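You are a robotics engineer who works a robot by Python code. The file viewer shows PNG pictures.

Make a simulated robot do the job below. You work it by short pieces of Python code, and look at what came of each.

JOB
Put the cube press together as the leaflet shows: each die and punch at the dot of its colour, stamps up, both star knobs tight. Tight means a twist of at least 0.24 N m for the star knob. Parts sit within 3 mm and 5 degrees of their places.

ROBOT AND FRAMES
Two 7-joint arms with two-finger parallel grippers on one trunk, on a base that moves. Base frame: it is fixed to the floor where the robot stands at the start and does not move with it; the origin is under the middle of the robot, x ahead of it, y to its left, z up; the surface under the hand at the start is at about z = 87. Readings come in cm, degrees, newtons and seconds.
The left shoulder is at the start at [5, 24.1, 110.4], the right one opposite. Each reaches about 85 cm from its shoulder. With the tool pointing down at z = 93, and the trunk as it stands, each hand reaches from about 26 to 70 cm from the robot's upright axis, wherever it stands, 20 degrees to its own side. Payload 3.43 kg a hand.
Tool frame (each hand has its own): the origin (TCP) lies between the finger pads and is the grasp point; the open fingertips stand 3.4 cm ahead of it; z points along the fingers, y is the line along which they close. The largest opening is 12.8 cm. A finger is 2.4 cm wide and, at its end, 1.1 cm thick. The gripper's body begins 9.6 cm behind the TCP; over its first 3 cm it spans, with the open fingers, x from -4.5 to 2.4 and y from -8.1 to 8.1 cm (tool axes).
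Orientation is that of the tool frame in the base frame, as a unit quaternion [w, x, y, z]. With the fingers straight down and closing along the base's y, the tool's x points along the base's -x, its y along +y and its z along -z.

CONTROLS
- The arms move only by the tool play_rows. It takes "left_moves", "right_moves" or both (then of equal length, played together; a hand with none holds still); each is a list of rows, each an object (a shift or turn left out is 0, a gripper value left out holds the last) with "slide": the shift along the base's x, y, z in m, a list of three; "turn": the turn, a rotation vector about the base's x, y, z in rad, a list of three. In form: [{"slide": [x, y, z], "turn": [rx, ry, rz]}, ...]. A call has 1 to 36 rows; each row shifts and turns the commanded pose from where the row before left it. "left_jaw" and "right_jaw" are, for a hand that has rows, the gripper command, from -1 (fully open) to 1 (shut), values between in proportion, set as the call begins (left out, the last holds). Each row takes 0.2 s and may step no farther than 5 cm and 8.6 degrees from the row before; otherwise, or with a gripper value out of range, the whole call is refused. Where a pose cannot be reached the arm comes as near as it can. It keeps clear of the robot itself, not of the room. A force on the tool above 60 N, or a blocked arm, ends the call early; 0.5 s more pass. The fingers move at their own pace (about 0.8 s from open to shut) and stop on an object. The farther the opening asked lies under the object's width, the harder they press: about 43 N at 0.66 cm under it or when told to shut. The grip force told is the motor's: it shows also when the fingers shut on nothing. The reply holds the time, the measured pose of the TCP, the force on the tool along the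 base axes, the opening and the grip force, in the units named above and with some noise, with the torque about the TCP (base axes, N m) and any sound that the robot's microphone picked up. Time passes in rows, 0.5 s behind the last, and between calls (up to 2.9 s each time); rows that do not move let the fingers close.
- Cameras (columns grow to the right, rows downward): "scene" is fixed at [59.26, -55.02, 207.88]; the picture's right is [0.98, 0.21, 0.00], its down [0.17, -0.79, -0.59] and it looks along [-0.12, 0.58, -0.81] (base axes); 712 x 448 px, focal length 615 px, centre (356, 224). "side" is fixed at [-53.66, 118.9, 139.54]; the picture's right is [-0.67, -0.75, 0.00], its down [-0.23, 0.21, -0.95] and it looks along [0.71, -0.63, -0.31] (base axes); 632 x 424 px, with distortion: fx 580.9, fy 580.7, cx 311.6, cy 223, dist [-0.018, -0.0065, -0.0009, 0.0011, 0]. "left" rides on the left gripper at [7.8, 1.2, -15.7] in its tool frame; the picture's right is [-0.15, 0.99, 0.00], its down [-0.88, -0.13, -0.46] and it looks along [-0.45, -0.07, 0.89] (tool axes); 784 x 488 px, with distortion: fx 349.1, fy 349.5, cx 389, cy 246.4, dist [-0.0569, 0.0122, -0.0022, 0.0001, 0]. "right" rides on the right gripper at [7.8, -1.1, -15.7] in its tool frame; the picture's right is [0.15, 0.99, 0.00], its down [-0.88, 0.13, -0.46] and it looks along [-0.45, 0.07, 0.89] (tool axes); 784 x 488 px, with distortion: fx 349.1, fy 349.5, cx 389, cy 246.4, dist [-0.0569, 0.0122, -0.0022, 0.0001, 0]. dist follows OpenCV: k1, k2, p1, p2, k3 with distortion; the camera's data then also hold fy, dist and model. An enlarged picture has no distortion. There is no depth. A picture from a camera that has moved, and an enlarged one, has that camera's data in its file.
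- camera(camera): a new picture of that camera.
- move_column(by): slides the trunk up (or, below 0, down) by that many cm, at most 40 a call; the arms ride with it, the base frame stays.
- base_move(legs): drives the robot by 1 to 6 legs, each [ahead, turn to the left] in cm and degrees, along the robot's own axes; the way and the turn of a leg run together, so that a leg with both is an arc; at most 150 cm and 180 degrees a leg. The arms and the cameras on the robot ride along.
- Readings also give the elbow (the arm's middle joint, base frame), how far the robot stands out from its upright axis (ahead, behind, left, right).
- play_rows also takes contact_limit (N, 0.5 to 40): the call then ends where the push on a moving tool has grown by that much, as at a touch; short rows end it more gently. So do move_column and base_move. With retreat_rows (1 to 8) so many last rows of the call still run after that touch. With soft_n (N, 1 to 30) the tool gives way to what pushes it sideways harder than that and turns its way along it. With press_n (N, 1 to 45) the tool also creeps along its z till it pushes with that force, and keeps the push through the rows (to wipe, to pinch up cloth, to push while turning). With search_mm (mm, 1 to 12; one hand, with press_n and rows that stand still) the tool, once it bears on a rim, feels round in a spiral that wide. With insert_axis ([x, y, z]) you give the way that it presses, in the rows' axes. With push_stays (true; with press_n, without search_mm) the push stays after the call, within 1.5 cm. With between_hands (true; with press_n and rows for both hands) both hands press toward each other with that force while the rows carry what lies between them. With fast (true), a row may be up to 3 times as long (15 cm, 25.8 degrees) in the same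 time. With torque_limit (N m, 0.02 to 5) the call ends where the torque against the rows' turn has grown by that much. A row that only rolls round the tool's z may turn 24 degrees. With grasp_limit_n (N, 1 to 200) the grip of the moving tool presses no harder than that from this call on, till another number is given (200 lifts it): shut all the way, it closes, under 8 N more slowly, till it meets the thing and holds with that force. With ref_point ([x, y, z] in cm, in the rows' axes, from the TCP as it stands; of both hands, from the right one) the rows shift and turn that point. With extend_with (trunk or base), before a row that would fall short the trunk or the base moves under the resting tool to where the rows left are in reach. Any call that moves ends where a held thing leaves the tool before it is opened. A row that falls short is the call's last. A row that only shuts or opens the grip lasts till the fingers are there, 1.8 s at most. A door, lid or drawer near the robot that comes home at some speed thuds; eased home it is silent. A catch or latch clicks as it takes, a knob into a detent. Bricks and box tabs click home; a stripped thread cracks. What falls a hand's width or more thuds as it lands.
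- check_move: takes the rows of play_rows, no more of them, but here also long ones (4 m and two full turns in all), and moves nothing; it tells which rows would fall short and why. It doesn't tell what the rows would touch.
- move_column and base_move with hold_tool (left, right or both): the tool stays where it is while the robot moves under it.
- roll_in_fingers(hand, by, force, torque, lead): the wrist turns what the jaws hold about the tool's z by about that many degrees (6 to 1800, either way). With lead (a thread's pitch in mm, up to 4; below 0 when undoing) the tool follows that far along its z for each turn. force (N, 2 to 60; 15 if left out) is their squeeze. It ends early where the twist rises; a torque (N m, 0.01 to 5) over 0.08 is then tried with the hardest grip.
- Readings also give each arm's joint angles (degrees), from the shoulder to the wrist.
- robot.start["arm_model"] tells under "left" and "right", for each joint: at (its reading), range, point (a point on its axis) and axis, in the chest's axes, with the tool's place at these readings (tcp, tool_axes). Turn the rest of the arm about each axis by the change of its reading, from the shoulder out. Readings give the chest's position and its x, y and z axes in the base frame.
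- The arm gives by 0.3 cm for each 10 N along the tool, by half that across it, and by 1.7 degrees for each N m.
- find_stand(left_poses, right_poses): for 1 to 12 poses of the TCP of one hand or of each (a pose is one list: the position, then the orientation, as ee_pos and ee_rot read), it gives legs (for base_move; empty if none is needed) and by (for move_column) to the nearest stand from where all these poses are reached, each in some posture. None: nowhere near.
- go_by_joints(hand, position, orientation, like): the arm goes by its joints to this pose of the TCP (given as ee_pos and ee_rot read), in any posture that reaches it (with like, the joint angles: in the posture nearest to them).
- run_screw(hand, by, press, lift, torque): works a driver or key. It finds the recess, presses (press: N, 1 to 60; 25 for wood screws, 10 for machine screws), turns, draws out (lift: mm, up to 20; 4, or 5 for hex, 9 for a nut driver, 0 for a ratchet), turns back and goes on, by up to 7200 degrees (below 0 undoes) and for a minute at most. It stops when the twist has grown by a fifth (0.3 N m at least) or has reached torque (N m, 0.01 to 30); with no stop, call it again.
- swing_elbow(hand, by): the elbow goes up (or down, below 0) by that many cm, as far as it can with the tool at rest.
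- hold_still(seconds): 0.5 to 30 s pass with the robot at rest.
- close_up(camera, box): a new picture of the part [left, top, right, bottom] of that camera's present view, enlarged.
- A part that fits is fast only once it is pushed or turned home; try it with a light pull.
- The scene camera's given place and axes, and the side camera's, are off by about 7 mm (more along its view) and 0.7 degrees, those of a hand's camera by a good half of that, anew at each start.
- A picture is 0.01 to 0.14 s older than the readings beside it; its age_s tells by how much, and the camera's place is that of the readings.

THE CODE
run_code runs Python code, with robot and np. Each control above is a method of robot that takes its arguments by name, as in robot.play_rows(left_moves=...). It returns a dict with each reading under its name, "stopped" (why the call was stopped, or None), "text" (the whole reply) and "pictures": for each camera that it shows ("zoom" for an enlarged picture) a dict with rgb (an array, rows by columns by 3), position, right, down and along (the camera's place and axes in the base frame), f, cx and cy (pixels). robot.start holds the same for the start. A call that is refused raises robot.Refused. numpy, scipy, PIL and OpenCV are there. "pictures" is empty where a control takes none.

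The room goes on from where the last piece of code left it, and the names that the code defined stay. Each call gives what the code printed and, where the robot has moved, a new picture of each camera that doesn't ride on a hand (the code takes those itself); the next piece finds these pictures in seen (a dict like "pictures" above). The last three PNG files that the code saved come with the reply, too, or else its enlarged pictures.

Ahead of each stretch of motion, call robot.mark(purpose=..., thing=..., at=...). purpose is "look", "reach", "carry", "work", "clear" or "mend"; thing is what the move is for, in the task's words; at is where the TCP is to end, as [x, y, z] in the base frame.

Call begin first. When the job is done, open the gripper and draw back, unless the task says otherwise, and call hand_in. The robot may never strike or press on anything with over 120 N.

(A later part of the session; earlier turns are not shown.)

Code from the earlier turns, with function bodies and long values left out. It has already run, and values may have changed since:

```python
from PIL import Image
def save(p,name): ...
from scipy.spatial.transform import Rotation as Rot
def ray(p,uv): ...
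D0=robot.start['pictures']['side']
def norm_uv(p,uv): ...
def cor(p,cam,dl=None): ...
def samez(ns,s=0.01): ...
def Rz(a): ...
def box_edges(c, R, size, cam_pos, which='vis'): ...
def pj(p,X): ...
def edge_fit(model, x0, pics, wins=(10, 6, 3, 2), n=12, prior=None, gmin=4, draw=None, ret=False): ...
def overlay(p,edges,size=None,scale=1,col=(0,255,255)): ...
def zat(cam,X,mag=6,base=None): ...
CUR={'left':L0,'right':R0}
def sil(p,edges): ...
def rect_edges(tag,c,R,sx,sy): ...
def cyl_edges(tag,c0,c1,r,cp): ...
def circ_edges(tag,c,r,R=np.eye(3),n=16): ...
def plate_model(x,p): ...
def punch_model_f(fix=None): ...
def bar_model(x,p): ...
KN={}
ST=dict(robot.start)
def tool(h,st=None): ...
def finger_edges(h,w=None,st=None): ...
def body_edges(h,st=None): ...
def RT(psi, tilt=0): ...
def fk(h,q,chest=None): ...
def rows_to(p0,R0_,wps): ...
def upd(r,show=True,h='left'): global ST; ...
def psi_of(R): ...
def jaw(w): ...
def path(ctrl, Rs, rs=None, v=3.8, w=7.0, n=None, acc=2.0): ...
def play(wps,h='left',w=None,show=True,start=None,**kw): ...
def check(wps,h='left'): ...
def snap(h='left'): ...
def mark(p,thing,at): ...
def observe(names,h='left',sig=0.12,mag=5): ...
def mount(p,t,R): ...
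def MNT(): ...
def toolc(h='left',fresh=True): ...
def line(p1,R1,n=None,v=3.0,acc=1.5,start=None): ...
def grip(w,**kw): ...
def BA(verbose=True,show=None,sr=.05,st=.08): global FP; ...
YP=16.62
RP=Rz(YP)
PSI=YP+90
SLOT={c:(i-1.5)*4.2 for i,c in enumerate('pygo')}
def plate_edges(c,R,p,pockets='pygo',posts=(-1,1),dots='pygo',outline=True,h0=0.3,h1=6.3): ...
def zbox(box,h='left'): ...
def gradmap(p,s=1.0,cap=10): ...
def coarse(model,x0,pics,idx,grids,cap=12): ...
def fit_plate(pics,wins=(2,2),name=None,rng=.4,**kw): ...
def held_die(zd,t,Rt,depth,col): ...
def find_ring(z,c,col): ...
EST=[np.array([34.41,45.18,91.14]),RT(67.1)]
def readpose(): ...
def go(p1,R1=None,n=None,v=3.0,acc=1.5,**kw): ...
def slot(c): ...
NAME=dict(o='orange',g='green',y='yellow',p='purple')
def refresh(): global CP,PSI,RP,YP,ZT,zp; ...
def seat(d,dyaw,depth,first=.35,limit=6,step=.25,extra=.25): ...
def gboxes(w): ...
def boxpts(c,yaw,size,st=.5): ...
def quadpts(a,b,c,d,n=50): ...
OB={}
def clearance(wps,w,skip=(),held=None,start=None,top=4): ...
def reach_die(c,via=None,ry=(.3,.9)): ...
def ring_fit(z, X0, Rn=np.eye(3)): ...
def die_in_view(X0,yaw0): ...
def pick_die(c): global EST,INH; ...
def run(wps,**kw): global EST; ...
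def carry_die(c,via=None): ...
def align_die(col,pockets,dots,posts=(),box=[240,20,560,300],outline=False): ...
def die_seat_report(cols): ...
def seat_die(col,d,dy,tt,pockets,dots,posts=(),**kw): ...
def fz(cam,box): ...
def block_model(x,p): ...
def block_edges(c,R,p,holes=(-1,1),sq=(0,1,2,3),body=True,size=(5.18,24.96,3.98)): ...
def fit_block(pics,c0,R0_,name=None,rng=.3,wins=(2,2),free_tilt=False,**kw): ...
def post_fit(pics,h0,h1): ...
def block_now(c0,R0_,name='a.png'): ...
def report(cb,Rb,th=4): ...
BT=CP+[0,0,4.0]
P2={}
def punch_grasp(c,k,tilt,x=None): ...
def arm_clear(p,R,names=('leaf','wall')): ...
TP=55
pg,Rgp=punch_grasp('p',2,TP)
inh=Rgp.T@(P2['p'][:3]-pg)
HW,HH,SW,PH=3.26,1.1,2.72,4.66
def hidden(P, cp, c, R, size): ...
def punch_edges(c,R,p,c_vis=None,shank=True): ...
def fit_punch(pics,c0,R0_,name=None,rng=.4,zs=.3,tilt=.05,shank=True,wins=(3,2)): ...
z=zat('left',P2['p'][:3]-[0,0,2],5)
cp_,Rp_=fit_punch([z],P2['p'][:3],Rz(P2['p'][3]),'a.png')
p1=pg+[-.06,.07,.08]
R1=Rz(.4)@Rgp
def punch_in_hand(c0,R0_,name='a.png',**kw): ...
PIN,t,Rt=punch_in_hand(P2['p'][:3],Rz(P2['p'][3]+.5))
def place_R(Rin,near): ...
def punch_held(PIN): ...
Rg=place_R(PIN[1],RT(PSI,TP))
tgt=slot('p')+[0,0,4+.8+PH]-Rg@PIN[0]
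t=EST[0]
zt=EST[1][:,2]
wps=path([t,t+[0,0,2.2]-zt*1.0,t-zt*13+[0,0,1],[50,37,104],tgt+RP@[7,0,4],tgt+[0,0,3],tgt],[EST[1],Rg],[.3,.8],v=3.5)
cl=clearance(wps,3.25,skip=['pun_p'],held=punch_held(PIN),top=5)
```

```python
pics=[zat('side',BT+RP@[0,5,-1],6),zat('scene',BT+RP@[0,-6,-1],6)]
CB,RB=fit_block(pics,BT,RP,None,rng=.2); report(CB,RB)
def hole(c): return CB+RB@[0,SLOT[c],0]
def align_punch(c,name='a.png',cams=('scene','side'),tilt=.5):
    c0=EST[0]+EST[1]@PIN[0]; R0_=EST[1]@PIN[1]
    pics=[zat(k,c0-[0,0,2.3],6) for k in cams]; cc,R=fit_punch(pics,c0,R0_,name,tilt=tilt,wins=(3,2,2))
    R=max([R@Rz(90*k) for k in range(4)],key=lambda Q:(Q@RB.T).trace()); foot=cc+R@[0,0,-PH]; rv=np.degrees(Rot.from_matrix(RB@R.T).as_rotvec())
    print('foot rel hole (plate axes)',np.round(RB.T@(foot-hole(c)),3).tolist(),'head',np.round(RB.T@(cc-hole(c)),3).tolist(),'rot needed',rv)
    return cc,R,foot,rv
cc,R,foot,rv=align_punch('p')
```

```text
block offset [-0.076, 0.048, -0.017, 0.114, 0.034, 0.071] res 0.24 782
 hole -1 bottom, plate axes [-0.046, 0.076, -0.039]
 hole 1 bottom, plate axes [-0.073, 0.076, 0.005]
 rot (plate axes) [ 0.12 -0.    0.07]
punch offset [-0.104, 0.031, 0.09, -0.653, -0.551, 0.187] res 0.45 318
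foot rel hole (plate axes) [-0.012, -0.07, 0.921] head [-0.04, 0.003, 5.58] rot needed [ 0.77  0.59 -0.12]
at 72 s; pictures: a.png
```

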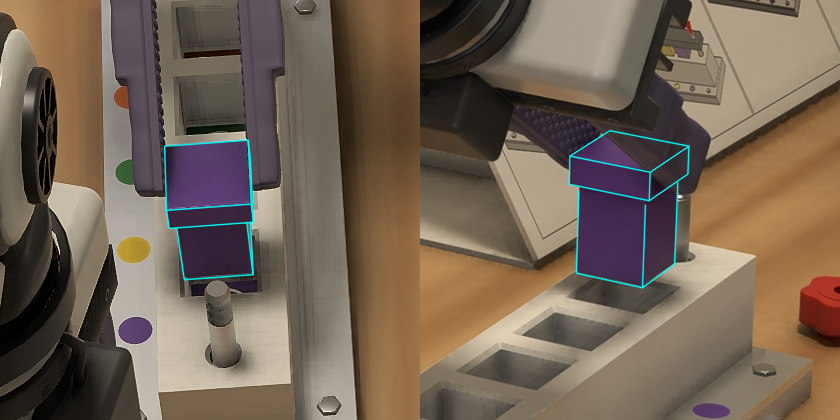

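```python
def insert_punch(c,cc,R,foot,rv,gain=.7,limit=8):
    dR=Rot.from_rotvec(np.radians(rv*[gain,gain,1])).as_matrix(); t=EST[0]
    foot2=t+dR@(foot-t); d=hole(c)-foot2; R1=dR@EST[1]; D=-d[2]+2.91
    zs=np.r_[np.arange(.4,D-.6,.5),np.arange(D-.5,D+.3,.25)]
    wps=[(t+[d[0],d[1],-z],R1) for z in zs]; mark('carry',NAME[c]+' punch',t+[d[0],d[1],-D])
    r=run(wps,contact_limit=limit); print('expected seat z %.2f'%(t[2]-D)); 
    return r
insert_punch('p',cc,R,foot,rv)
cc,R,foot,rv=align_punch('p')
```

```text
t 74.6 stopped stopped in row 10 (left hand): the force on the tool changed by as much as was asked; the commanded pose now lies on the row's line, as far along as the tool got | pos [26.7  32.58 95.97] psi 106.40 z [ 0.23 -0.79 -0.57] F [-0.4, 0.1, 0.8] T [-0.09, -0.03, 0.0] w 3.2 gf 33.1
  extra {"left joints allow a turn about the tool's z of": [90.0, -320.0], 'stopped in row 10 (left hand)': "the force on the tool changed by as much as was asked; the commanded pose now lies on the row's line, as far along as the tool got"}
   read [26.75 32.66 95.92] - est [0. 0. 0.] rot [-0.18 -0.1   0.34]
expected seat z 95.77
punch offset [-0.027, -0.027, -0.073, -0.124, -0.279, -0.086] res 0.60 231
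foot rel hole (plate axes) [0.032, 0.083, -2.927] head [0.032, 0.057, 1.733] rot needed [-0.3  -0.1   0.27]
at 75 s; pictures: scene, side, a.png
```

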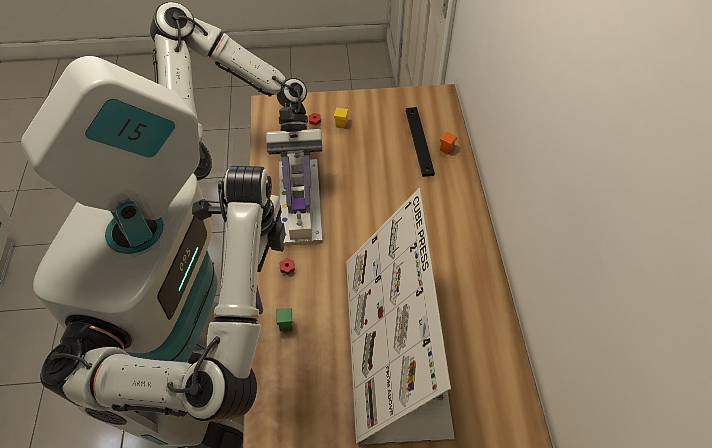

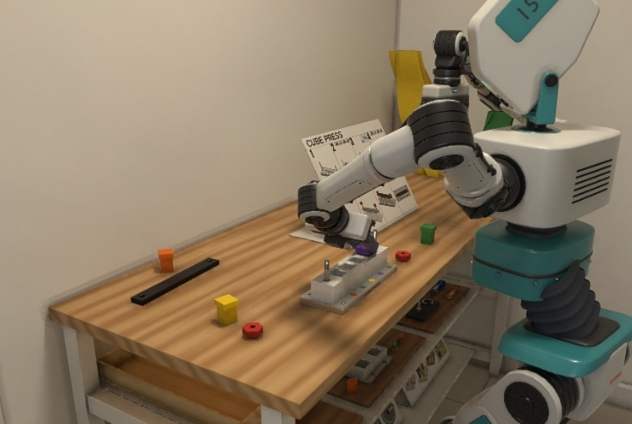

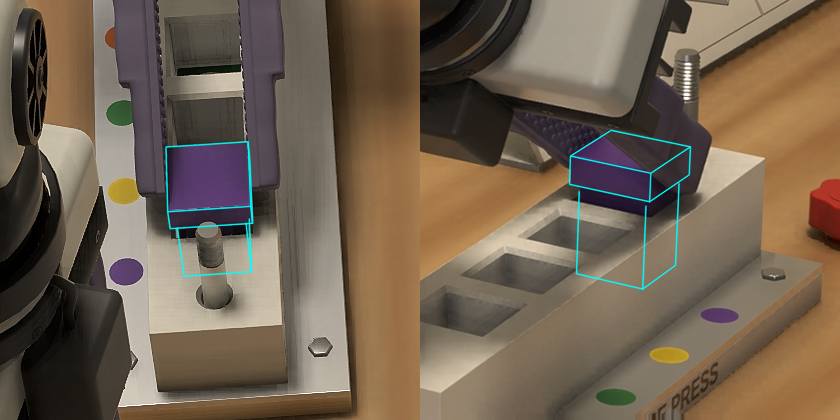

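```python
def placed(c): OB['pun_'+c]=boxpts(hole(c)+[0,0,1.75],YP,(3.3,3.3,1.7))
placed('p')
pg,Rgp=punch_grasp('y',1,0); pre=pg+[0,0,2.6]; t=EST[0]
wps=path([t,t+[0,0,4]+RP@[0,1,0],t+RP@[4,7,8],pre+[0,-6,6],pre+[0,0,2.5],pre],[EST[1],Rgp],[.12,.85]); cl=clearance(wps,5.2,top=5); print(len(wps),cl,check(wps))
if all(v[0]>.4 for k,v in cl):
    mark('clear','purple punch',t+[0,0,3]); grip(5.2)
    mark('reach','yellow punch',pg); run(wps); print(ST['left_elbow'],ST['left_joint angles']); save(CUR['left'],'b.png')
    t,Rt=toolc(); z=zat('left',P2['y'][:3]-[0,0,2],4); cp_,Rp_=fit_punch([z],P2['y'][:3],Rz(P2['y'][3]),'a.png')
    print('toolc',t,'est',EST[0],'=> true tcp',t-(cp_-P2['y'][:3]))
```

```text
13 [('block', (0.75, 'tip', 0)), ('pun_p', (0.84, 'tip', 0)), ('pun_y', (1.69, 'tip', 12)), ('post1', (2.96, 'box', 0)), ('post-1', (3.54, 'tip', 0))] every row is in reach
t 75.4 stopped None | pos [26.68 32.57 95.88] psi 106.22 z [ 0.23 -0.79 -0.57] F [-0.2, -0.9, 0.0] T [0.01, -0.01, 0.02] w 5.2 gf 0.0
  extra {'left_mean force': [-0.21, 0.12, 1.03], 'right_mean force': [-0.08, 0.07, -0.05], "left joints allow a turn about the tool's z of": [90.0, -320.0]}
t 78.5 stopped None | pos [29.96 65.63 96.28] psi 89.76 z [ 0.  0. -1.] F [0.2, 0.4, 0.4] T [0.01, 0.0, 0.01] w 5.2 gf 0.0
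  extra {"left joints allow a turn about the tool's z of": [60.0, -320.0]}
   read [29.94 65.66 96.23] - est [ 0.17 -0.04 -0.26] rot [ 0.02 -0.23 -0.14]
[5.62, 49.76, 127.58] [4.2, 125.8, -35.6, 80.2, -47.4, 71.9, -120.1]
punch offset [0.003, -0.045, 0.026, 0.435, 0.036, 0.298] res 0.41 123
toolc [29.93 65.69 96.18] est [29.77 65.7  96.49] => true tcp [29.93 65.73 96.16]
at 78 s; pictures: scene, side, b.png, a.png
```

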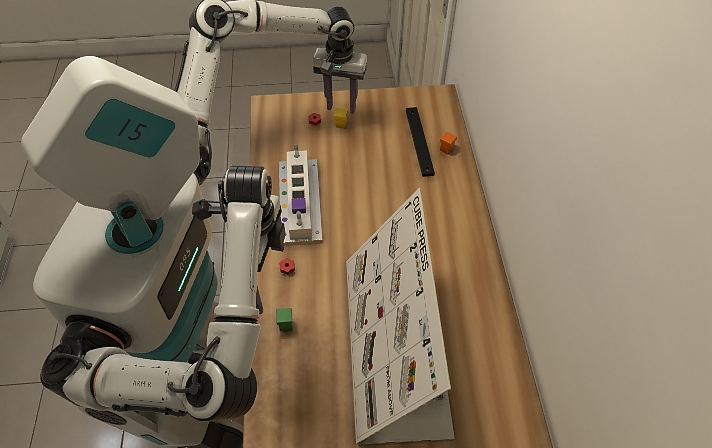

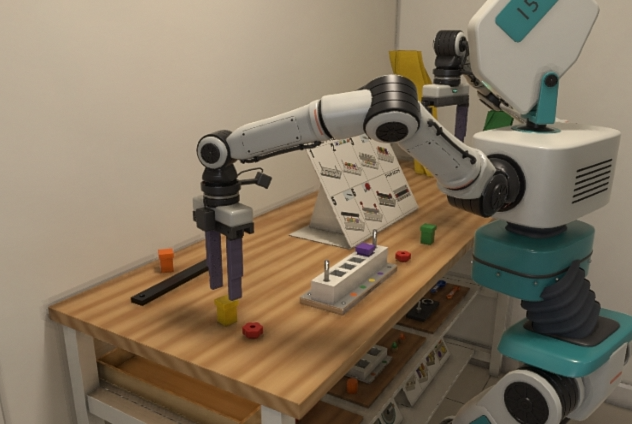

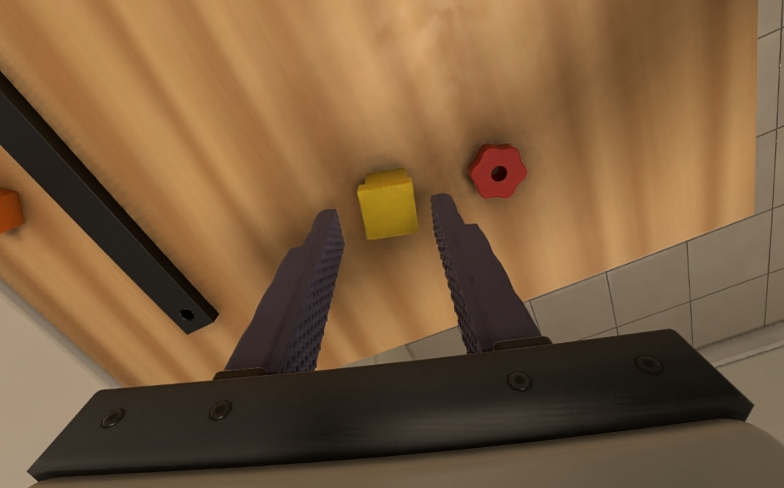

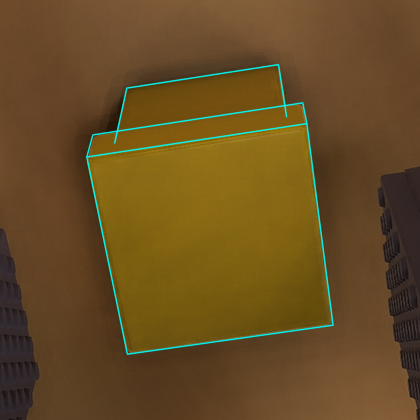

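```python
zKL=zat('left',KN['L']+[.12,.15,-.42],5); zKL['position']=zKL['position']-(cp_-P2['y'][:3]); save(zKL,'c.png')
def pick_punch(c,pg,Rgp,true_t,dyaw,share=.5,tilt=.02):
    global PIN
    err=true_t-EST[0]; EST[0]=EST[0]+share*err
    go(pg,Rz(dyaw)@Rgp,n=3); grip(0,grasp_limit_n=35)
    PIN,t,Rt=punch_in_hand(P2[c][:3],Rz(P2[c][3]+dyaw),'b.png',tilt=tilt); print('in hand',PIN[0],t)
    assert 3.0<ST['left_gripper_width']<3.35
    EST[0]=P2[c][:3]-EST[1]@PIN[0]
def carry_punch(c,via,tilt=0,ry=(.15,.75),extra=None):
    Rg=place_R(PIN[1],RT(PSI,tilt)); tgt=hole(c)+[0,0,.8+PH]-Rg@PIN[0]; t=EST[0]
    wps=path([t,t+[0,0,4]]+via(t,tgt)+[tgt+[0,0,2.8],tgt],[EST[1],Rg],ry,v=3.5)
    cl=clearance(wps,3.25,skip=['pun_'+c],held=punch_held(PIN),top=5); print(len(wps),cl)
    assert all(v[0]>.6 for k,v in cl)
    mark('carry',NAME[c]+' punch',tgt-[0,0,3.7]); run(wps)
pick_punch('y',pg,Rgp,t-(cp_-P2['y'][:3]),.3)
carry_punch('y',lambda t,g:[t+[1,-8,9],g+RP@[3,5,3.5]])
cc,R,foot,rv=align_punch('y')
```

```text
t 79.6 stopped None | pos [29.63 65.59 93.94] psi 90.16 z [ 0.  0. -1.] F [0.1, -0.4, 0.8] T [0.0, -0.02, 0.01] w 5.2 gf 0.1
  extra {"left joints allow a turn about the tool's z of": [60.0, -320.0]}
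   read [29.64 65.61 93.87] - est [-0.14 -0.08 -0.02] rot [ 0.01 -0.18  0.05]
t 80.7 stopped None | pos [29.62 65.59 93.96] psi 90.24 z [ 0.  0. -1.] F [-0.7, 0.0, 0.0] T [0.01, 0.0, -0.01] w 3.2 gf 33.8
  extra {'left_mean force': [0.3, -0.38, 0.07], 'right_mean force': [0.02, 0.01, -0.04], "left joints allow a turn about the tool's z of": [60.0, -320.0]}
punch offset [-0.12, 0.056, -0.078, 0.244, -0.012, 0.372] res 0.62 124
in hand [-0.12 -0.01  2.21] [29.64 65.64 93.82]
13 [('block', (0.78, 'held', 12)), ('pun_p', (1.05, 'held', 12)), ('knobL', (3.37, 'tip', 0)), ('post1', (3.6, 'held', 8)), ('plate', (4.72, 'held', 12))]
t 83.7 stopped None | pos [ 25.85  34.67 100.11] psi 106.26 z [ 0.01 -0.   -1.  ] F [-0.8, 1.2, -0.9] T [-0.01, -0.03, 0.04] w 3.2 gf 33.4
  extra {"left joints allow a turn about the tool's z of": [150.0, -230.0]}
   read [ 25.95  34.66 100.11] - est [-0.13  0.15 -0.08] rot [ 0.   -0.28 -0.02]
punch offset [-0.233, 0.221, 0.021, 0.199, -0.323, 0.644] res 0.56 338
foot rel hole (plate axes) [-0.13, 0.288, 0.82] head [-0.16, 0.289, 5.48] rot needed [-0.09  0.36 -0.57]
at 84 s; pictures: scene, side, c.png, b.png, a.png
```

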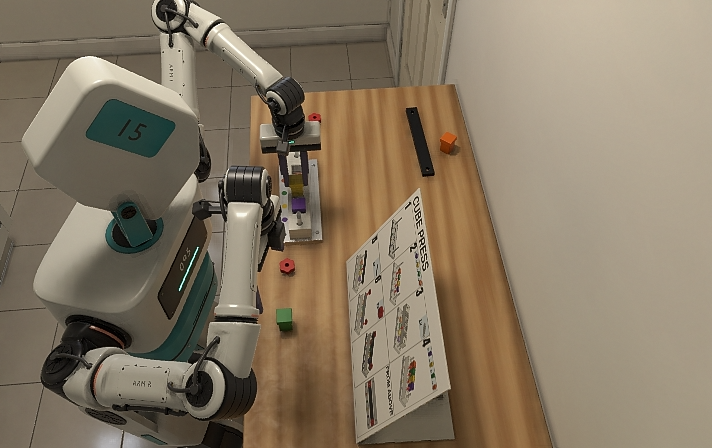

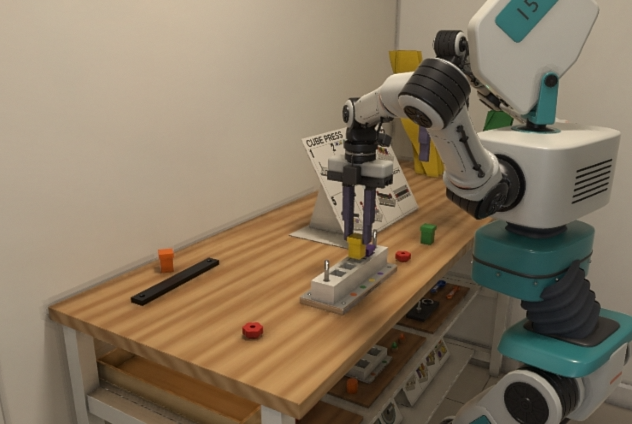

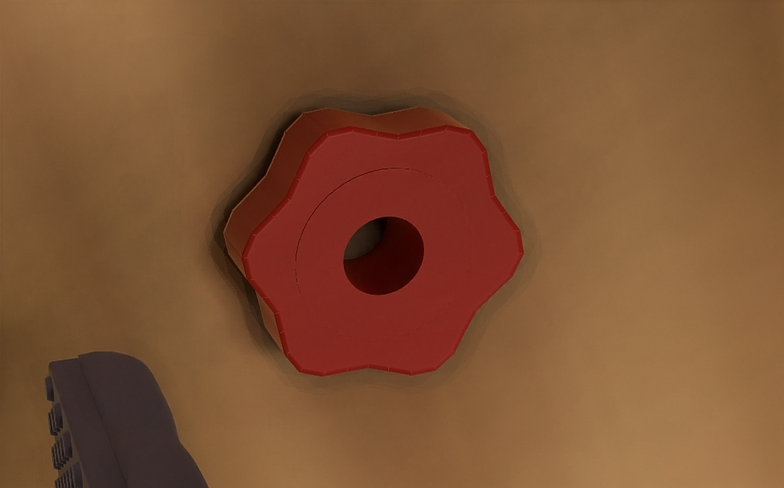

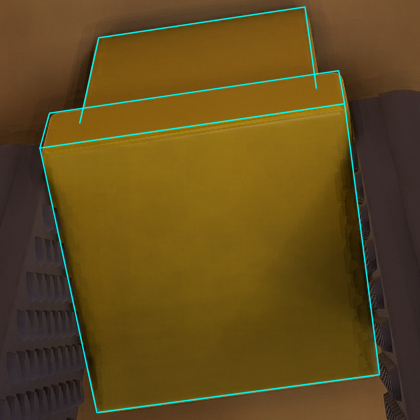

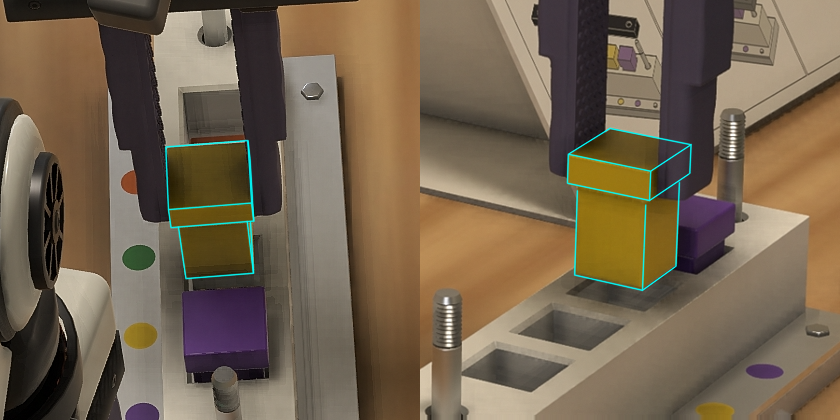

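```python
def approach_punch(c,cc,R,foot,rv,share=.75,h=.3):
    dR=Rot.from_rotvec(np.radians(rv*[.7,.7,1])).as_matrix(); t=EST[0]; d=hole(c)-(t+dR@(foot-t))
    go(t+[d[0]*share,d[1]*share,d[2]+h],dR@EST[1],n=2)
    EST[0]=EST[0]; return align_punch(c)
def finish_punch(c,a):
    if np.hypot(*(a[2]-hole(c))[:2])>.15: a=approach_punch(c,*a)
    if np.hypot(*(a[2]-hole(c))[:2])<.22:
        insert_punch(c,*a[:3],a[3]*.6); a=align_punch(c); return (a[2]-hole(c))[2]<-2.7
    return False
ok=finish_punch('y',(cc,R,foot,rv)); print(ok)
```

```text
t 84.5 stopped None | pos [26.06 34.33 99.68] psi 105.78 z [ 0.   -0.01 -1.  ] F [0.0, 0.8, -0.8] T [-0.01, 0.04, 0.02] w 3.2 gf 33.2
  extra {"left joints allow a turn about the tool's z of": [140.0, -230.0]}
   read [26.06 34.45 99.65] - est [-0.2   0.11 -0.01] rot [-0.08 -0.09  0.04]
punch offset [-0.275, 0.159, 0.012, -0.323, -0.312, 0.45] res 0.51 341
foot rel hole (plate axes) [-0.113, -0.016, 0.291] head [-0.109, 0.025, 4.951] rot needed [0.5  0.1  0.19]
t 86.6 stopped None | pos [26.14 34.36 96.49] psi 105.78 z [ 0. -0. -1.] F [-1.4, 0.1, 5.4] T [0.03, 0.13, 0.0] w 3.2 gf 33.9
  extra {"left joints allow a turn about the tool's z of": [150.0, -220.0]}
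   read [26.19 34.31 96.4 ] - est [-0.18 -0.05  0.19] rot [-0.17 -0.13 -0.03]
expected seat z 96.46
punch offset [-0.237, 0.068, 0.251, 0.489, -1.681, 0.882] res 0.76 251
foot rel hole (plate axes) [0.136, -0.072, -2.92] head [0.013, -0.08, 1.738] rot needed [-0.53  1.42 -0.36]
True
at 87 s; pictures: scene, side, a.png
```

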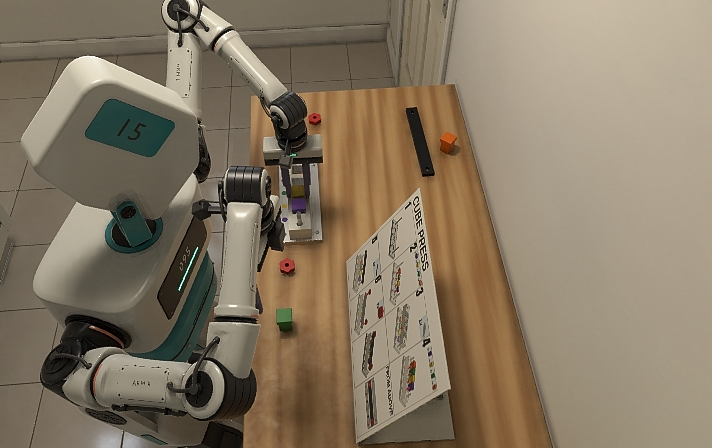

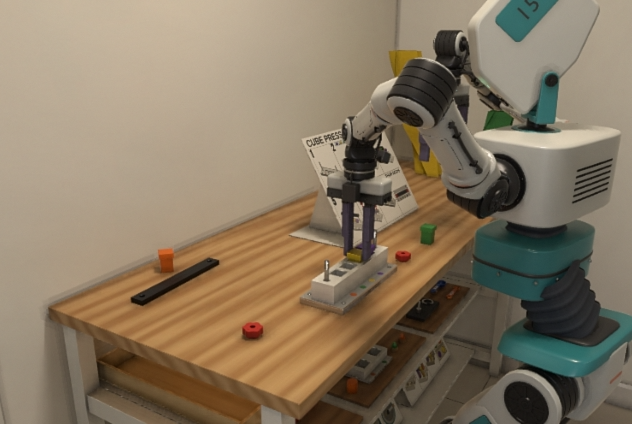

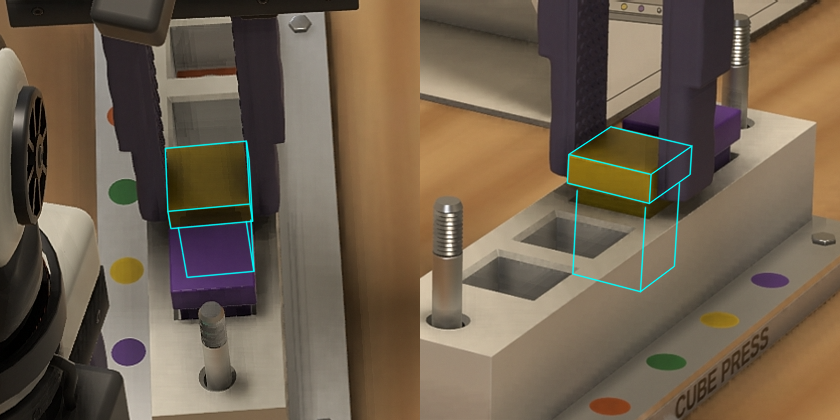

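```python
placed('y'); EST[0]=np.array([26.25,34.35,96.25])
for tilt in(-20,-25,-30,-35):
    pg,Rgp=punch_grasp('o',1,tilt); inh=Rgp.T@(P2['o'][:3]-pg); Rpl=RT(PSI,tilt); ppl=hole('o')+[0,0,1.75]-Rpl@inh
    print(tilt,pg,arm_clear(pg,Rgp)[:2],clearance([(pg,Rgp)],5.2,start=(pg-Rgp[:,2]*4,Rgp),skip=['pun_o'],top=2),clearance([(ppl,Rpl)],3.25,start=(ppl+[0,0,4],Rpl),top=3))
    print(check([(EST[0]+[0,0,6],EST[1]),(pg-Rgp[:,2]*6,Rgp),(pg,Rgp),(pg+[0,0,4],Rgp),(ppl+[0,0,8],Rpl),(ppl,Rpl)]))
```

```text
-20 [59.32 61.43 93.84] (array([ 55.89,  54.13, 116.02]), np.float64(59.3)) [('wall', (2.55, 'body', 0)), ('bar', (2.94, 'tip', 0))] [('block', (0.44, 'tip', 0)), ('post1', (2.53, 'tip', 0)), ('plate', (4.27, 'tip', 0))]
every row is in reach
-25 [59.25 61.28 93.83] (array([ 55.01,  52.25, 115.21]), np.float64(57.6)) [('wall', (2.75, 'tip', 0)), ('bar', (3.02, 'tip', 0))] [('block', (0.4, 'tip', 0)), ('post1', (2.47, 'tip', 0)), ('plate', (4.27, 'tip', 0))]
every row is in reach
-30 [59.18 61.13 93.78] (array([ 54.16,  50.45, 114.22]), np.float64(55.9)) [('wall', (2.71, 'tip', 0)), ('bar', (3.1, 'tip', 0))] [('block', (0.34, 'tip', 0)), ('post1', (2.42, 'tip', 0)), ('plate', (4.27, 'tip', 0))]
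every row is in reach
-35 [59.12 60.99 93.71] (array([ 53.36,  48.74, 113.04]), np.float64(54.3)) [('wall', (2.69, 'tip', 0)), ('bar', (3.18, 'tip', 0))] [('block', (0.33, 'tip', 0)), ('post1', (2.39, 'tip', 0)), ('plate', (4.27, 'tip', 0))]
every row is in reach
at 87 s; pictures: scene, side
```

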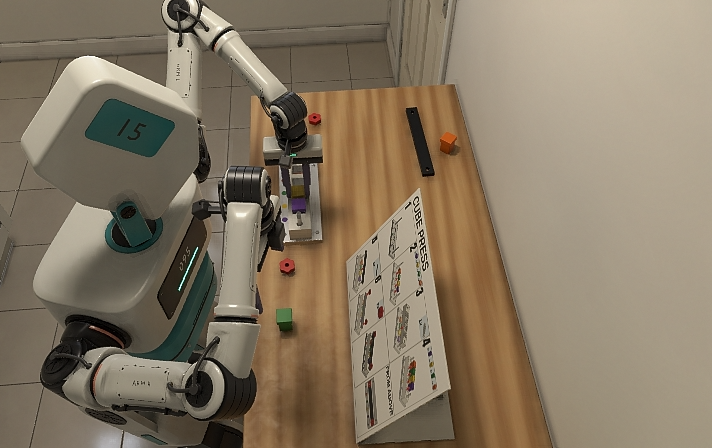

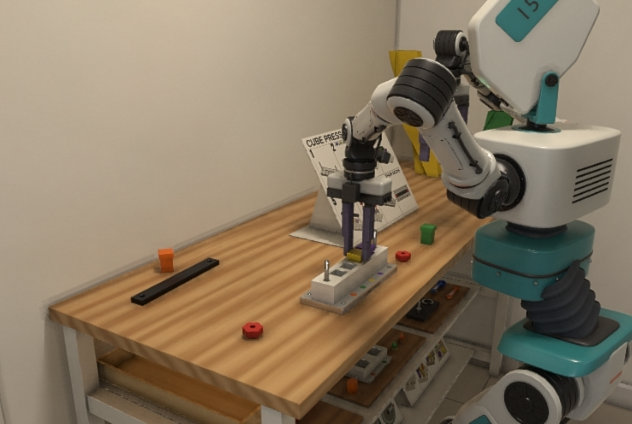

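```python
pg,Rgp=punch_grasp('o',1,-25); pg=pg+[0,0,.05]; pre=pg-Rgp[:,2]*3.6; t=EST[0]
wps=path([t,t+[0,0,4],t+RP@[7,1,6.5],pre+[-7,-7,5],pre-Rgp[:,2]*2.5,pre],[EST[1],Rgp],[.15,.85]); cl=clearance(wps,5.2,top=6); print(len(wps),cl,check(wps))
if all(v[0]>.3 for k,v in cl):
    mark('clear','yellow punch',t+[0,0,3]); grip(5.2)
    mark('reach','orange punch',pg); run(wps); print(ST['left_elbow'],ST['left_joint angles']); save(CUR['left'],'b.png')
    t,Rt=toolc(); z=zat('left',P2['o'][:3]-[0,0,2],4); cp_,Rp_=fit_punch([z],P2['o'][:3],Rz(P2['o'][3]),'a.png',tilt=.02)
    print('toolc',t,'est',EST[0],'=> true tcp',t-(cp_-P2['o'][:3]))
```

```text
15 [('pun_y', (0.59, 'tip', 1)), ('block', (0.6, 'tip', 0)), ('pun_p', (1.28, 'tip', 1)), ('pun_o', (2.16, 'tip', 14)), ('wall', (3.74, 'tip', 14)), ('plate', (4.54, 'tip', 0))] every row is in reach
t 87.8 stopped None | pos [26.13 34.37 96.5 ] psi 105.78 z [ 0.   -0.01 -1.  ] F [-0.3, 0.0, 0.4] T [-0.01, -0.01, 0.03] w 5.19 gf 0.1
  extra {'left_mean force': [0.08, -0.37, 0.52], 'right_mean force': [0.28, 0.15, -0.26], "left joints allow a turn about the tool's z of": [150.0, -220.0]}
t 91.3 stopped None | pos [58.53 59.91 97.33] psi 64.75 z [ 0.18  0.38 -0.91] F [0.3, -0.5, -0.2] T [-0.01, 0.01, -0.02] w 5.19 gf 0.0
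  extra {"left joints allow a turn about the tool's z of": [50.0, -290.0]}
   read [58.57 59.88 97.32] - est [-0.03 -0.02  0.18] rot [-0.16 -0.16 -0.13]
[25.41, 44.32, 123.26] [-54.1, 138.1, 23.6, 51.9, -66.1, 65.4, -118.7]
punch offset [0.058, -0.021, 0.021, -0.007, -0.003, 0.735] res 0.38 140
toolc [58.62 59.85 97.31] est [58.6  59.9  97.14] => true tcp [58.56 59.87 97.28]
at 91 s; pictures: scene, side, b.png, a.png
```

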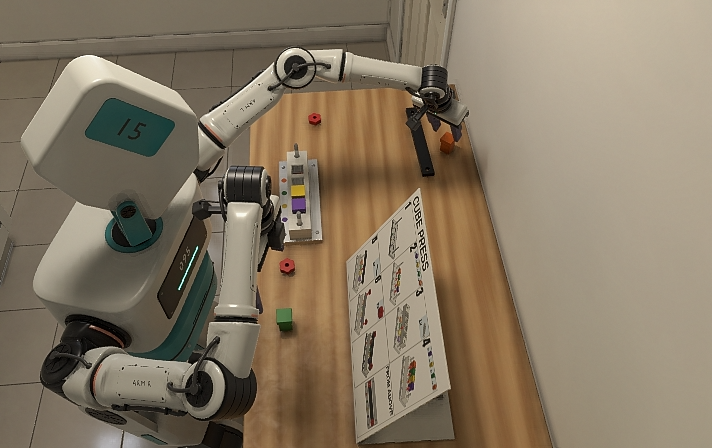

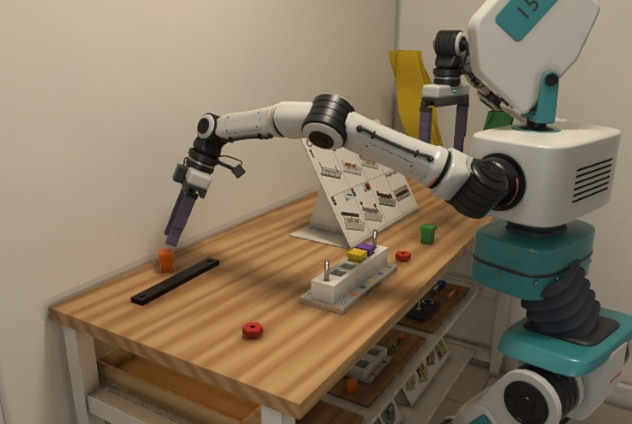

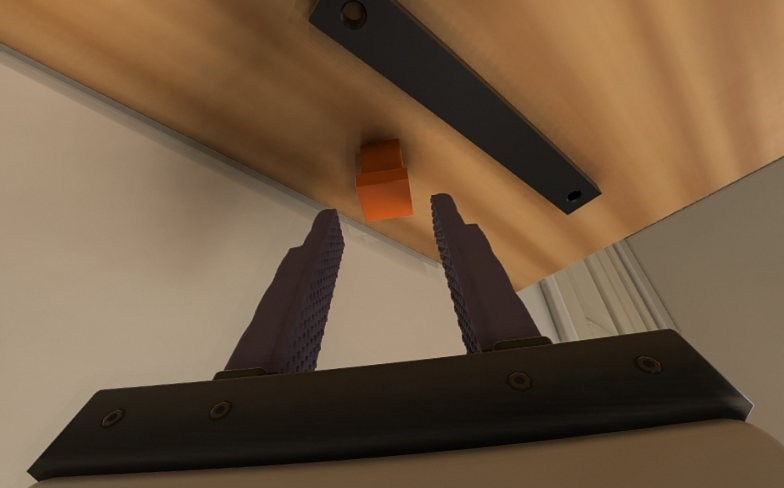

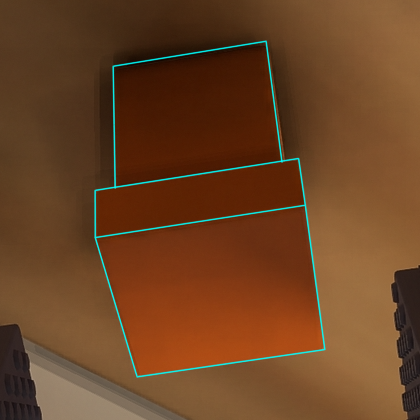

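```python
pick_punch('o',pg,Rgp,t-(cp_-P2['o'][:3]),.7,share=.7)
def carry_punch(c,via,tilt=0,ry=(.15,.75),up=np.array([0,0,4.])):
    Rg=place_R(PIN[1],RT(PSI,tilt)); tgt=hole(c)+[0,0,.8+PH]-Rg@PIN[0]; t=EST[0]
    wps=path([t,t+up]+via(t,tgt)+[tgt+[0,0,2.8],tgt],[EST[1],Rg],ry,v=3.5)
    cl=clearance(wps,3.25,skip=['pun_'+c],held=punch_held(PIN),top=5); ck=check(wps); print(len(wps),cl,ck)
    assert all(v[0]>.6 for k,v in cl) and 'every row' in ck
    mark('carry',NAME[c]+' punch',tgt-[0,0,3.7]); run(wps)
carry_punch('o',lambda t,g:[t+[-9,-6,7],g+RP@[8,0,3.5]],tilt=-25,up=np.array([-.7,-.7,4.]))
cc,R,foot,rv=align_punch('o')
```

```text
t 92.2 stopped None | pos [59.15 61.37 93.94] psi 65.44 z [ 0.18  0.39 -0.91] F [-0.4, -0.1, 0.6] T [-0.01, 0.0, 0.0] w 5.19 gf 0.1
  extra {"left joints allow a turn about the tool's z of": [50.0, -300.0]}
   read [59.18 61.33 93.96] - est [-0.07  0.05  0.09] rot [-0.14 -0.2  -0.18]
t 93.4 stopped None | pos [59.14 61.39 93.94] psi 65.44 z [ 0.18  0.39 -0.91] F [-0.2, -1.3, -0.9] T [0.0, 0.03, 0.0] w 3.18 gf 33.8
  extra {'left_mean force': [0.14, 0.06, 0.08], 'right_mean force': [0.03, 0.2, -0.2], "left joints allow a turn about the tool's z of": [50.0, -300.0]}
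punch offset [-0.044, 0.052, 0.093, -0.013, -0.005, -0.125] res 0.51 103
in hand [0.11 0.01 2.41] [59.2  61.3  93.98]
15 [('block', (0.8, 'held', 14)), ('post1', (2.29, 'held', 12)), ('bar', (2.35, 'held', 1)), ('wall', (3.24, 'body', 0)), ('plate', (4.74, 'held', 14))] every row is in reach
t 96.8 stopped None | pos [23.77 42.   99.89] psi 106.46 z [-0.12  0.41 -0.91] F [0.5, 0.0, -0.6] T [-0.04, 0.01, 0.03] w 3.18 gf 33.5
  extra {"left joints allow a turn about the tool's z of": [140.0, -210.0]}
   read [23.85 41.99 99.9 ] - est [-0.07  0.2  -0.33] rot [ 0.14  0.13 -0.11]
punch offset [-0.102, 0.202, -0.389, -0.869, -1.217, 0.045] res 0.56 303
foot rel hole (plate axes) [0.034, 0.127, 0.412] head [-0.04, 0.233, 5.07] rot needed [0.98 1.25 0.03]
at 97 s; pictures: scene, side, b.png, a.png
```

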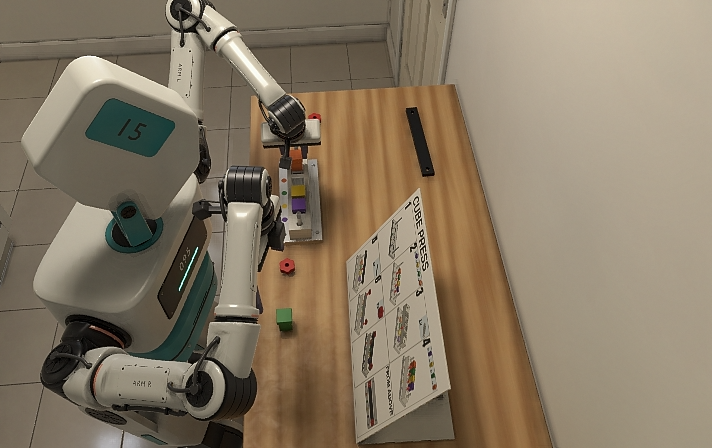

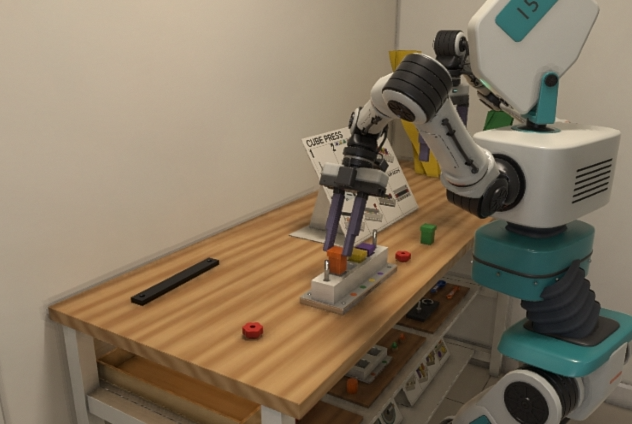

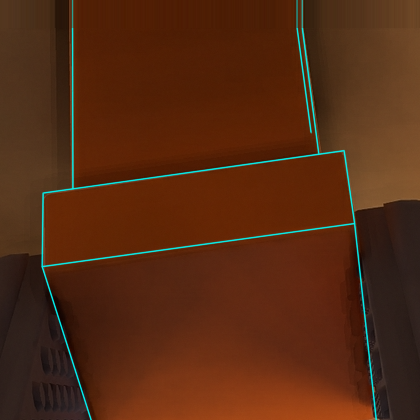

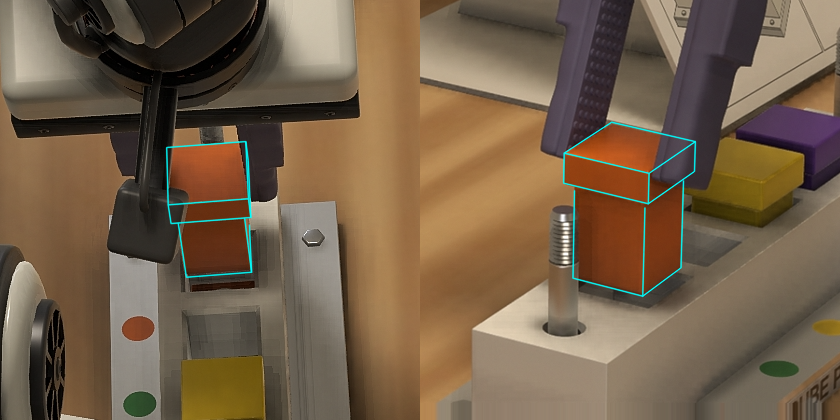

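```python
a=align_punch('o',tilt=.01)
t,Rt=toolc(); z=zbox([250,20,530,250]); cb2,Rb2=fit_block([z],CB,RB,'b.png',holes=(),sq=(1,2),rng=.4)
zz=zat('left',t+Rt@PIN[0]-[0,0,2.3],3.5); c2,R2=fit_punch([zz],t+Rt@PIN[0],Rt@PIN[1],'c.png',rng=.15,zs=.06,tilt=.02)
print('hand: foot rel hole',Rb2.T@(c2+R2@[0,0,-PH]-(cb2+Rb2@[0,SLOT['o'],0])),np.degrees(Rot.from_matrix(Rb2@max([R2@Rz(90*k) for k in range(4)],key=lambda Q:(Q@RB.T).trace()).T).as_rotvec()))
```

```text
punch offset [-0.082, 0.217, -0.404, -0.0, -0.001, 0.561] res 0.69 307
foot rel hole (plate axes) [-0.016, 0.232, 0.396] head [-0.016, 0.242, 5.056] rot needed [ 0.11  0.04 -0.49]
block offset [0.148, -0.102, 0.097, 0.001, 0.0, -0.153] res 0.18 106
punch offset [-0.007, -0.05, 0.011, -0.008, -0.0, 0.264] res 0.58 127
hand: foot rel hole [-0.09  0.28  0.39] [ 0.08 -0.07 -0.1 ]
at 97 s; pictures: a.png, b.png, c.png
```

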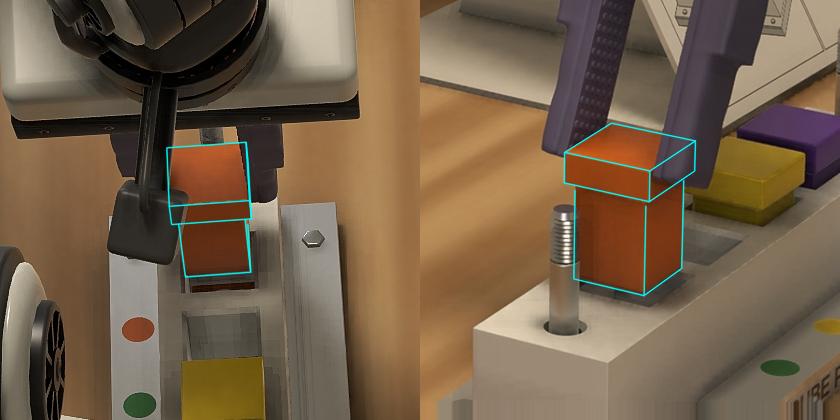

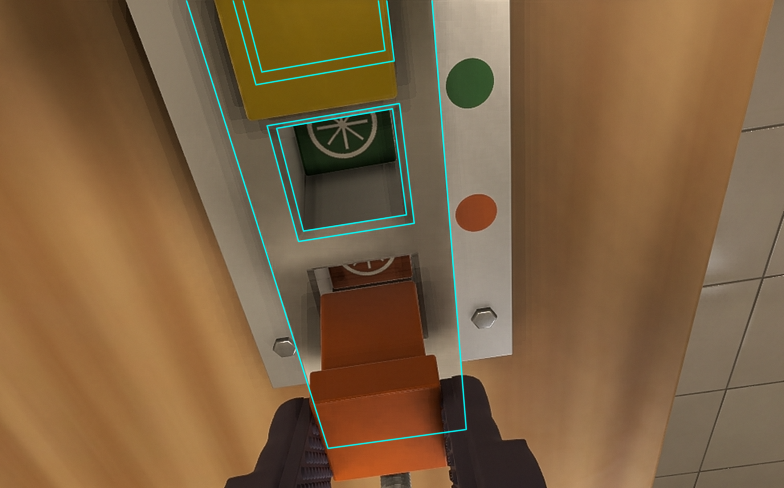

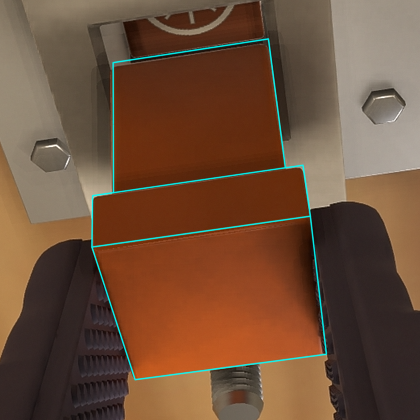

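```python
_ap=align_punch
def align_punch(c,name='a.png',cams=('scene','side'),tilt=.01): return _ap(c,name,cams,tilt)
a=(a[0]+RP@[-.03,.02,0],a[1],a[2]+RP@[-.03,.02,0],a[3]*.6)
a=approach_punch('o',*a,h=.2)
ok=finish_punch('o',a) if np.hypot(*(a[2]-hole('o'))[:2])<.15 else None; print(ok)
```

```text
t 97.4 stopped None | pos [24.01 41.68 99.82] psi 106.14 z [-0.11  0.41 -0.91] F [0.3, -0.2, -0.6] T [0.03, 0.03, -0.01] w 3.18 gf 34.0
  extra {"left joints allow a turn about the tool's z of": [140.0, -210.0]}
   read [23.96 41.71 99.79] - est [-0.04  0.1  -0.24] rot [ 0.13 -0.03 -0.01]
punch offset [-0.01, 0.212, -0.267, 0.0, -0.002, 0.612] res 0.69 302
foot rel hole (plate axes) [0.086, 0.019, 0.336] head [0.085, 0.025, 4.996] rot needed [ 0.07  0.02 -0.25]
t 99.5 stopped None | pos [23.93 41.68 96.62] psi 105.79 z [-0.11  0.41 -0.91] F [2.6, 0.9, 3.6] T [0.01, -0.04, -0.03] w 3.18 gf 34.0
  extra {"left joints allow a turn about the tool's z of": [140.0, -210.0]}
   read [23.94 41.72 96.62] - est [0.02 0.15 0.09] rot [ 0.22 -0.2  -0.27]
expected seat z 96.79
punch offset [-0.028, 0.253, -0.06, -0.0, -0.001, 1.059] res 0.63 244
foot rel hole (plate axes) [-0.005, 0.038, -2.953] head [-0.005, 0.041, 1.707] rot needed [ 0.04  0.01 -0.55]
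True
at 100 s; pictures: scene, side, a.png
```

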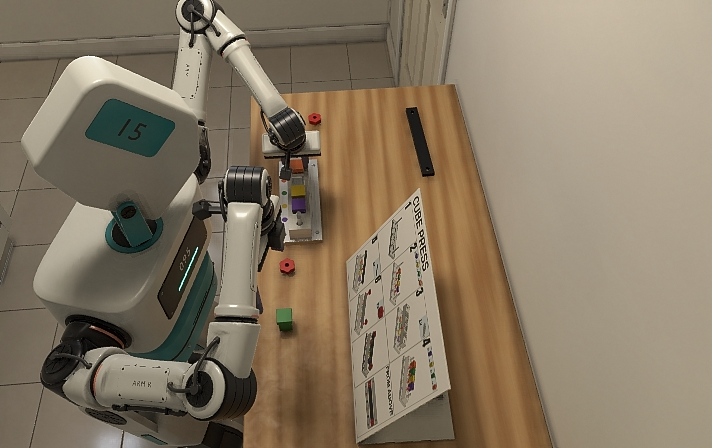

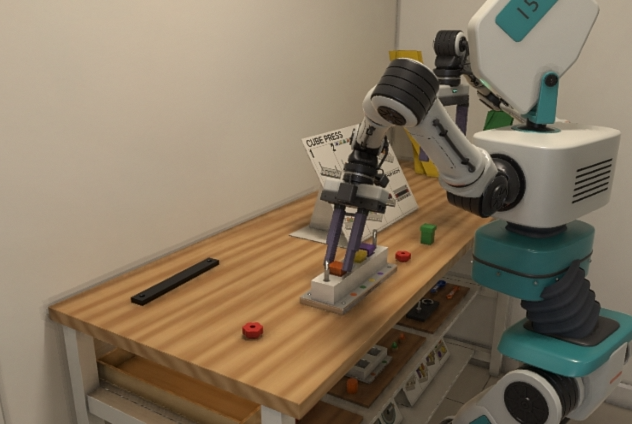

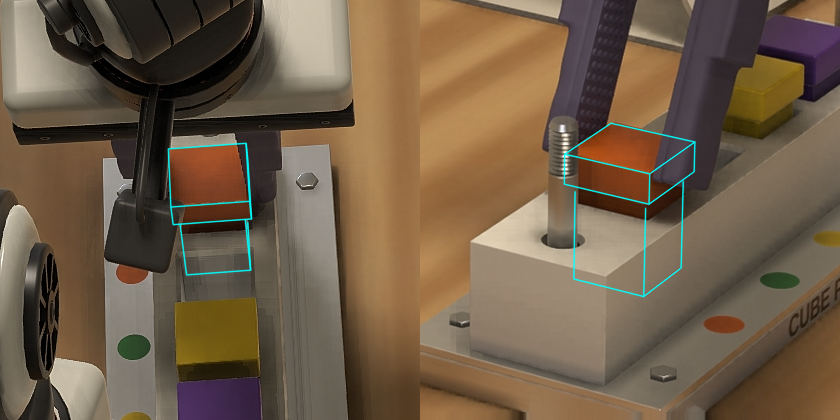

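```python
placed('o'); EST[0]=np.array([23.95,41.68,96.55])
o,d=ray(cor(D0,'side'),(495,122)); print('green thing ray',[o+d*s for s in(150,180,210,240)])
pg,Rgp=punch_grasp('g',1,0); pre=pg+[0,0,2.6]; t=EST[0]
wps=path([t,t+[0,0,4]+RP@[0,-1,0],t+RP@[3,-6,8],pre+[1,12,8],pre+[0,0,3],pre],[EST[1],Rgp],[.12,.6],v=3.5); cl=clearance(wps,5.2,top=5); N=len(wps); print(N,cl)
tr,Rr=tool('right'); wr=path([tr,tr+[-1.5,-23,0]],[Rr,Rr],n=9); wr=wr+[wr[-1]]*(N-9)
LM=rows_to(*EST,wps); RM=rows_to(tr,Rr,wr); print(robot.check_move(left_moves=LM,right_moves=RM)['text']); print([round(a[0][1]-b[0][1]) for a,b in zip(wps,wr)])
```

```text
green thing ray [array([ 21.81,  -8.34, 118.27]), array([ 36.94, -33.9 , 114.03]), array([ 52.07, -59.45, 109.78]), array([ 67.2 , -85.01, 105.54])]
16 [('block', (0.73, 'tip', 0)), ('pun_o', (0.86, 'tip', 1)), ('pun_g', (1.69, 'tip', 15)), ('post1', (3.28, 'tip', 0)), ('post-1', (4.24, 'tip', 6))]
left hand would fall short: row 13, 14, 15 (row 13: joint 2 at its end (1 is at the shoulder); short by 2.9 cm and 0.0 degrees; no clear posture reaches the last pose from here; it does with the base -10.0 cm ahead and 0.0 to the left; it does with the tool turned by [-4.0, 14.0, 0.0] degrees about the base axes; with extend_with the robot looks for a place from which the rows are in reach)
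[42, 43, 45, 46, 46, 46, 46, 45, 43, 39, 36, 33, 29, 27, 25, 25]
at 100 s; pictures: scene, side
```

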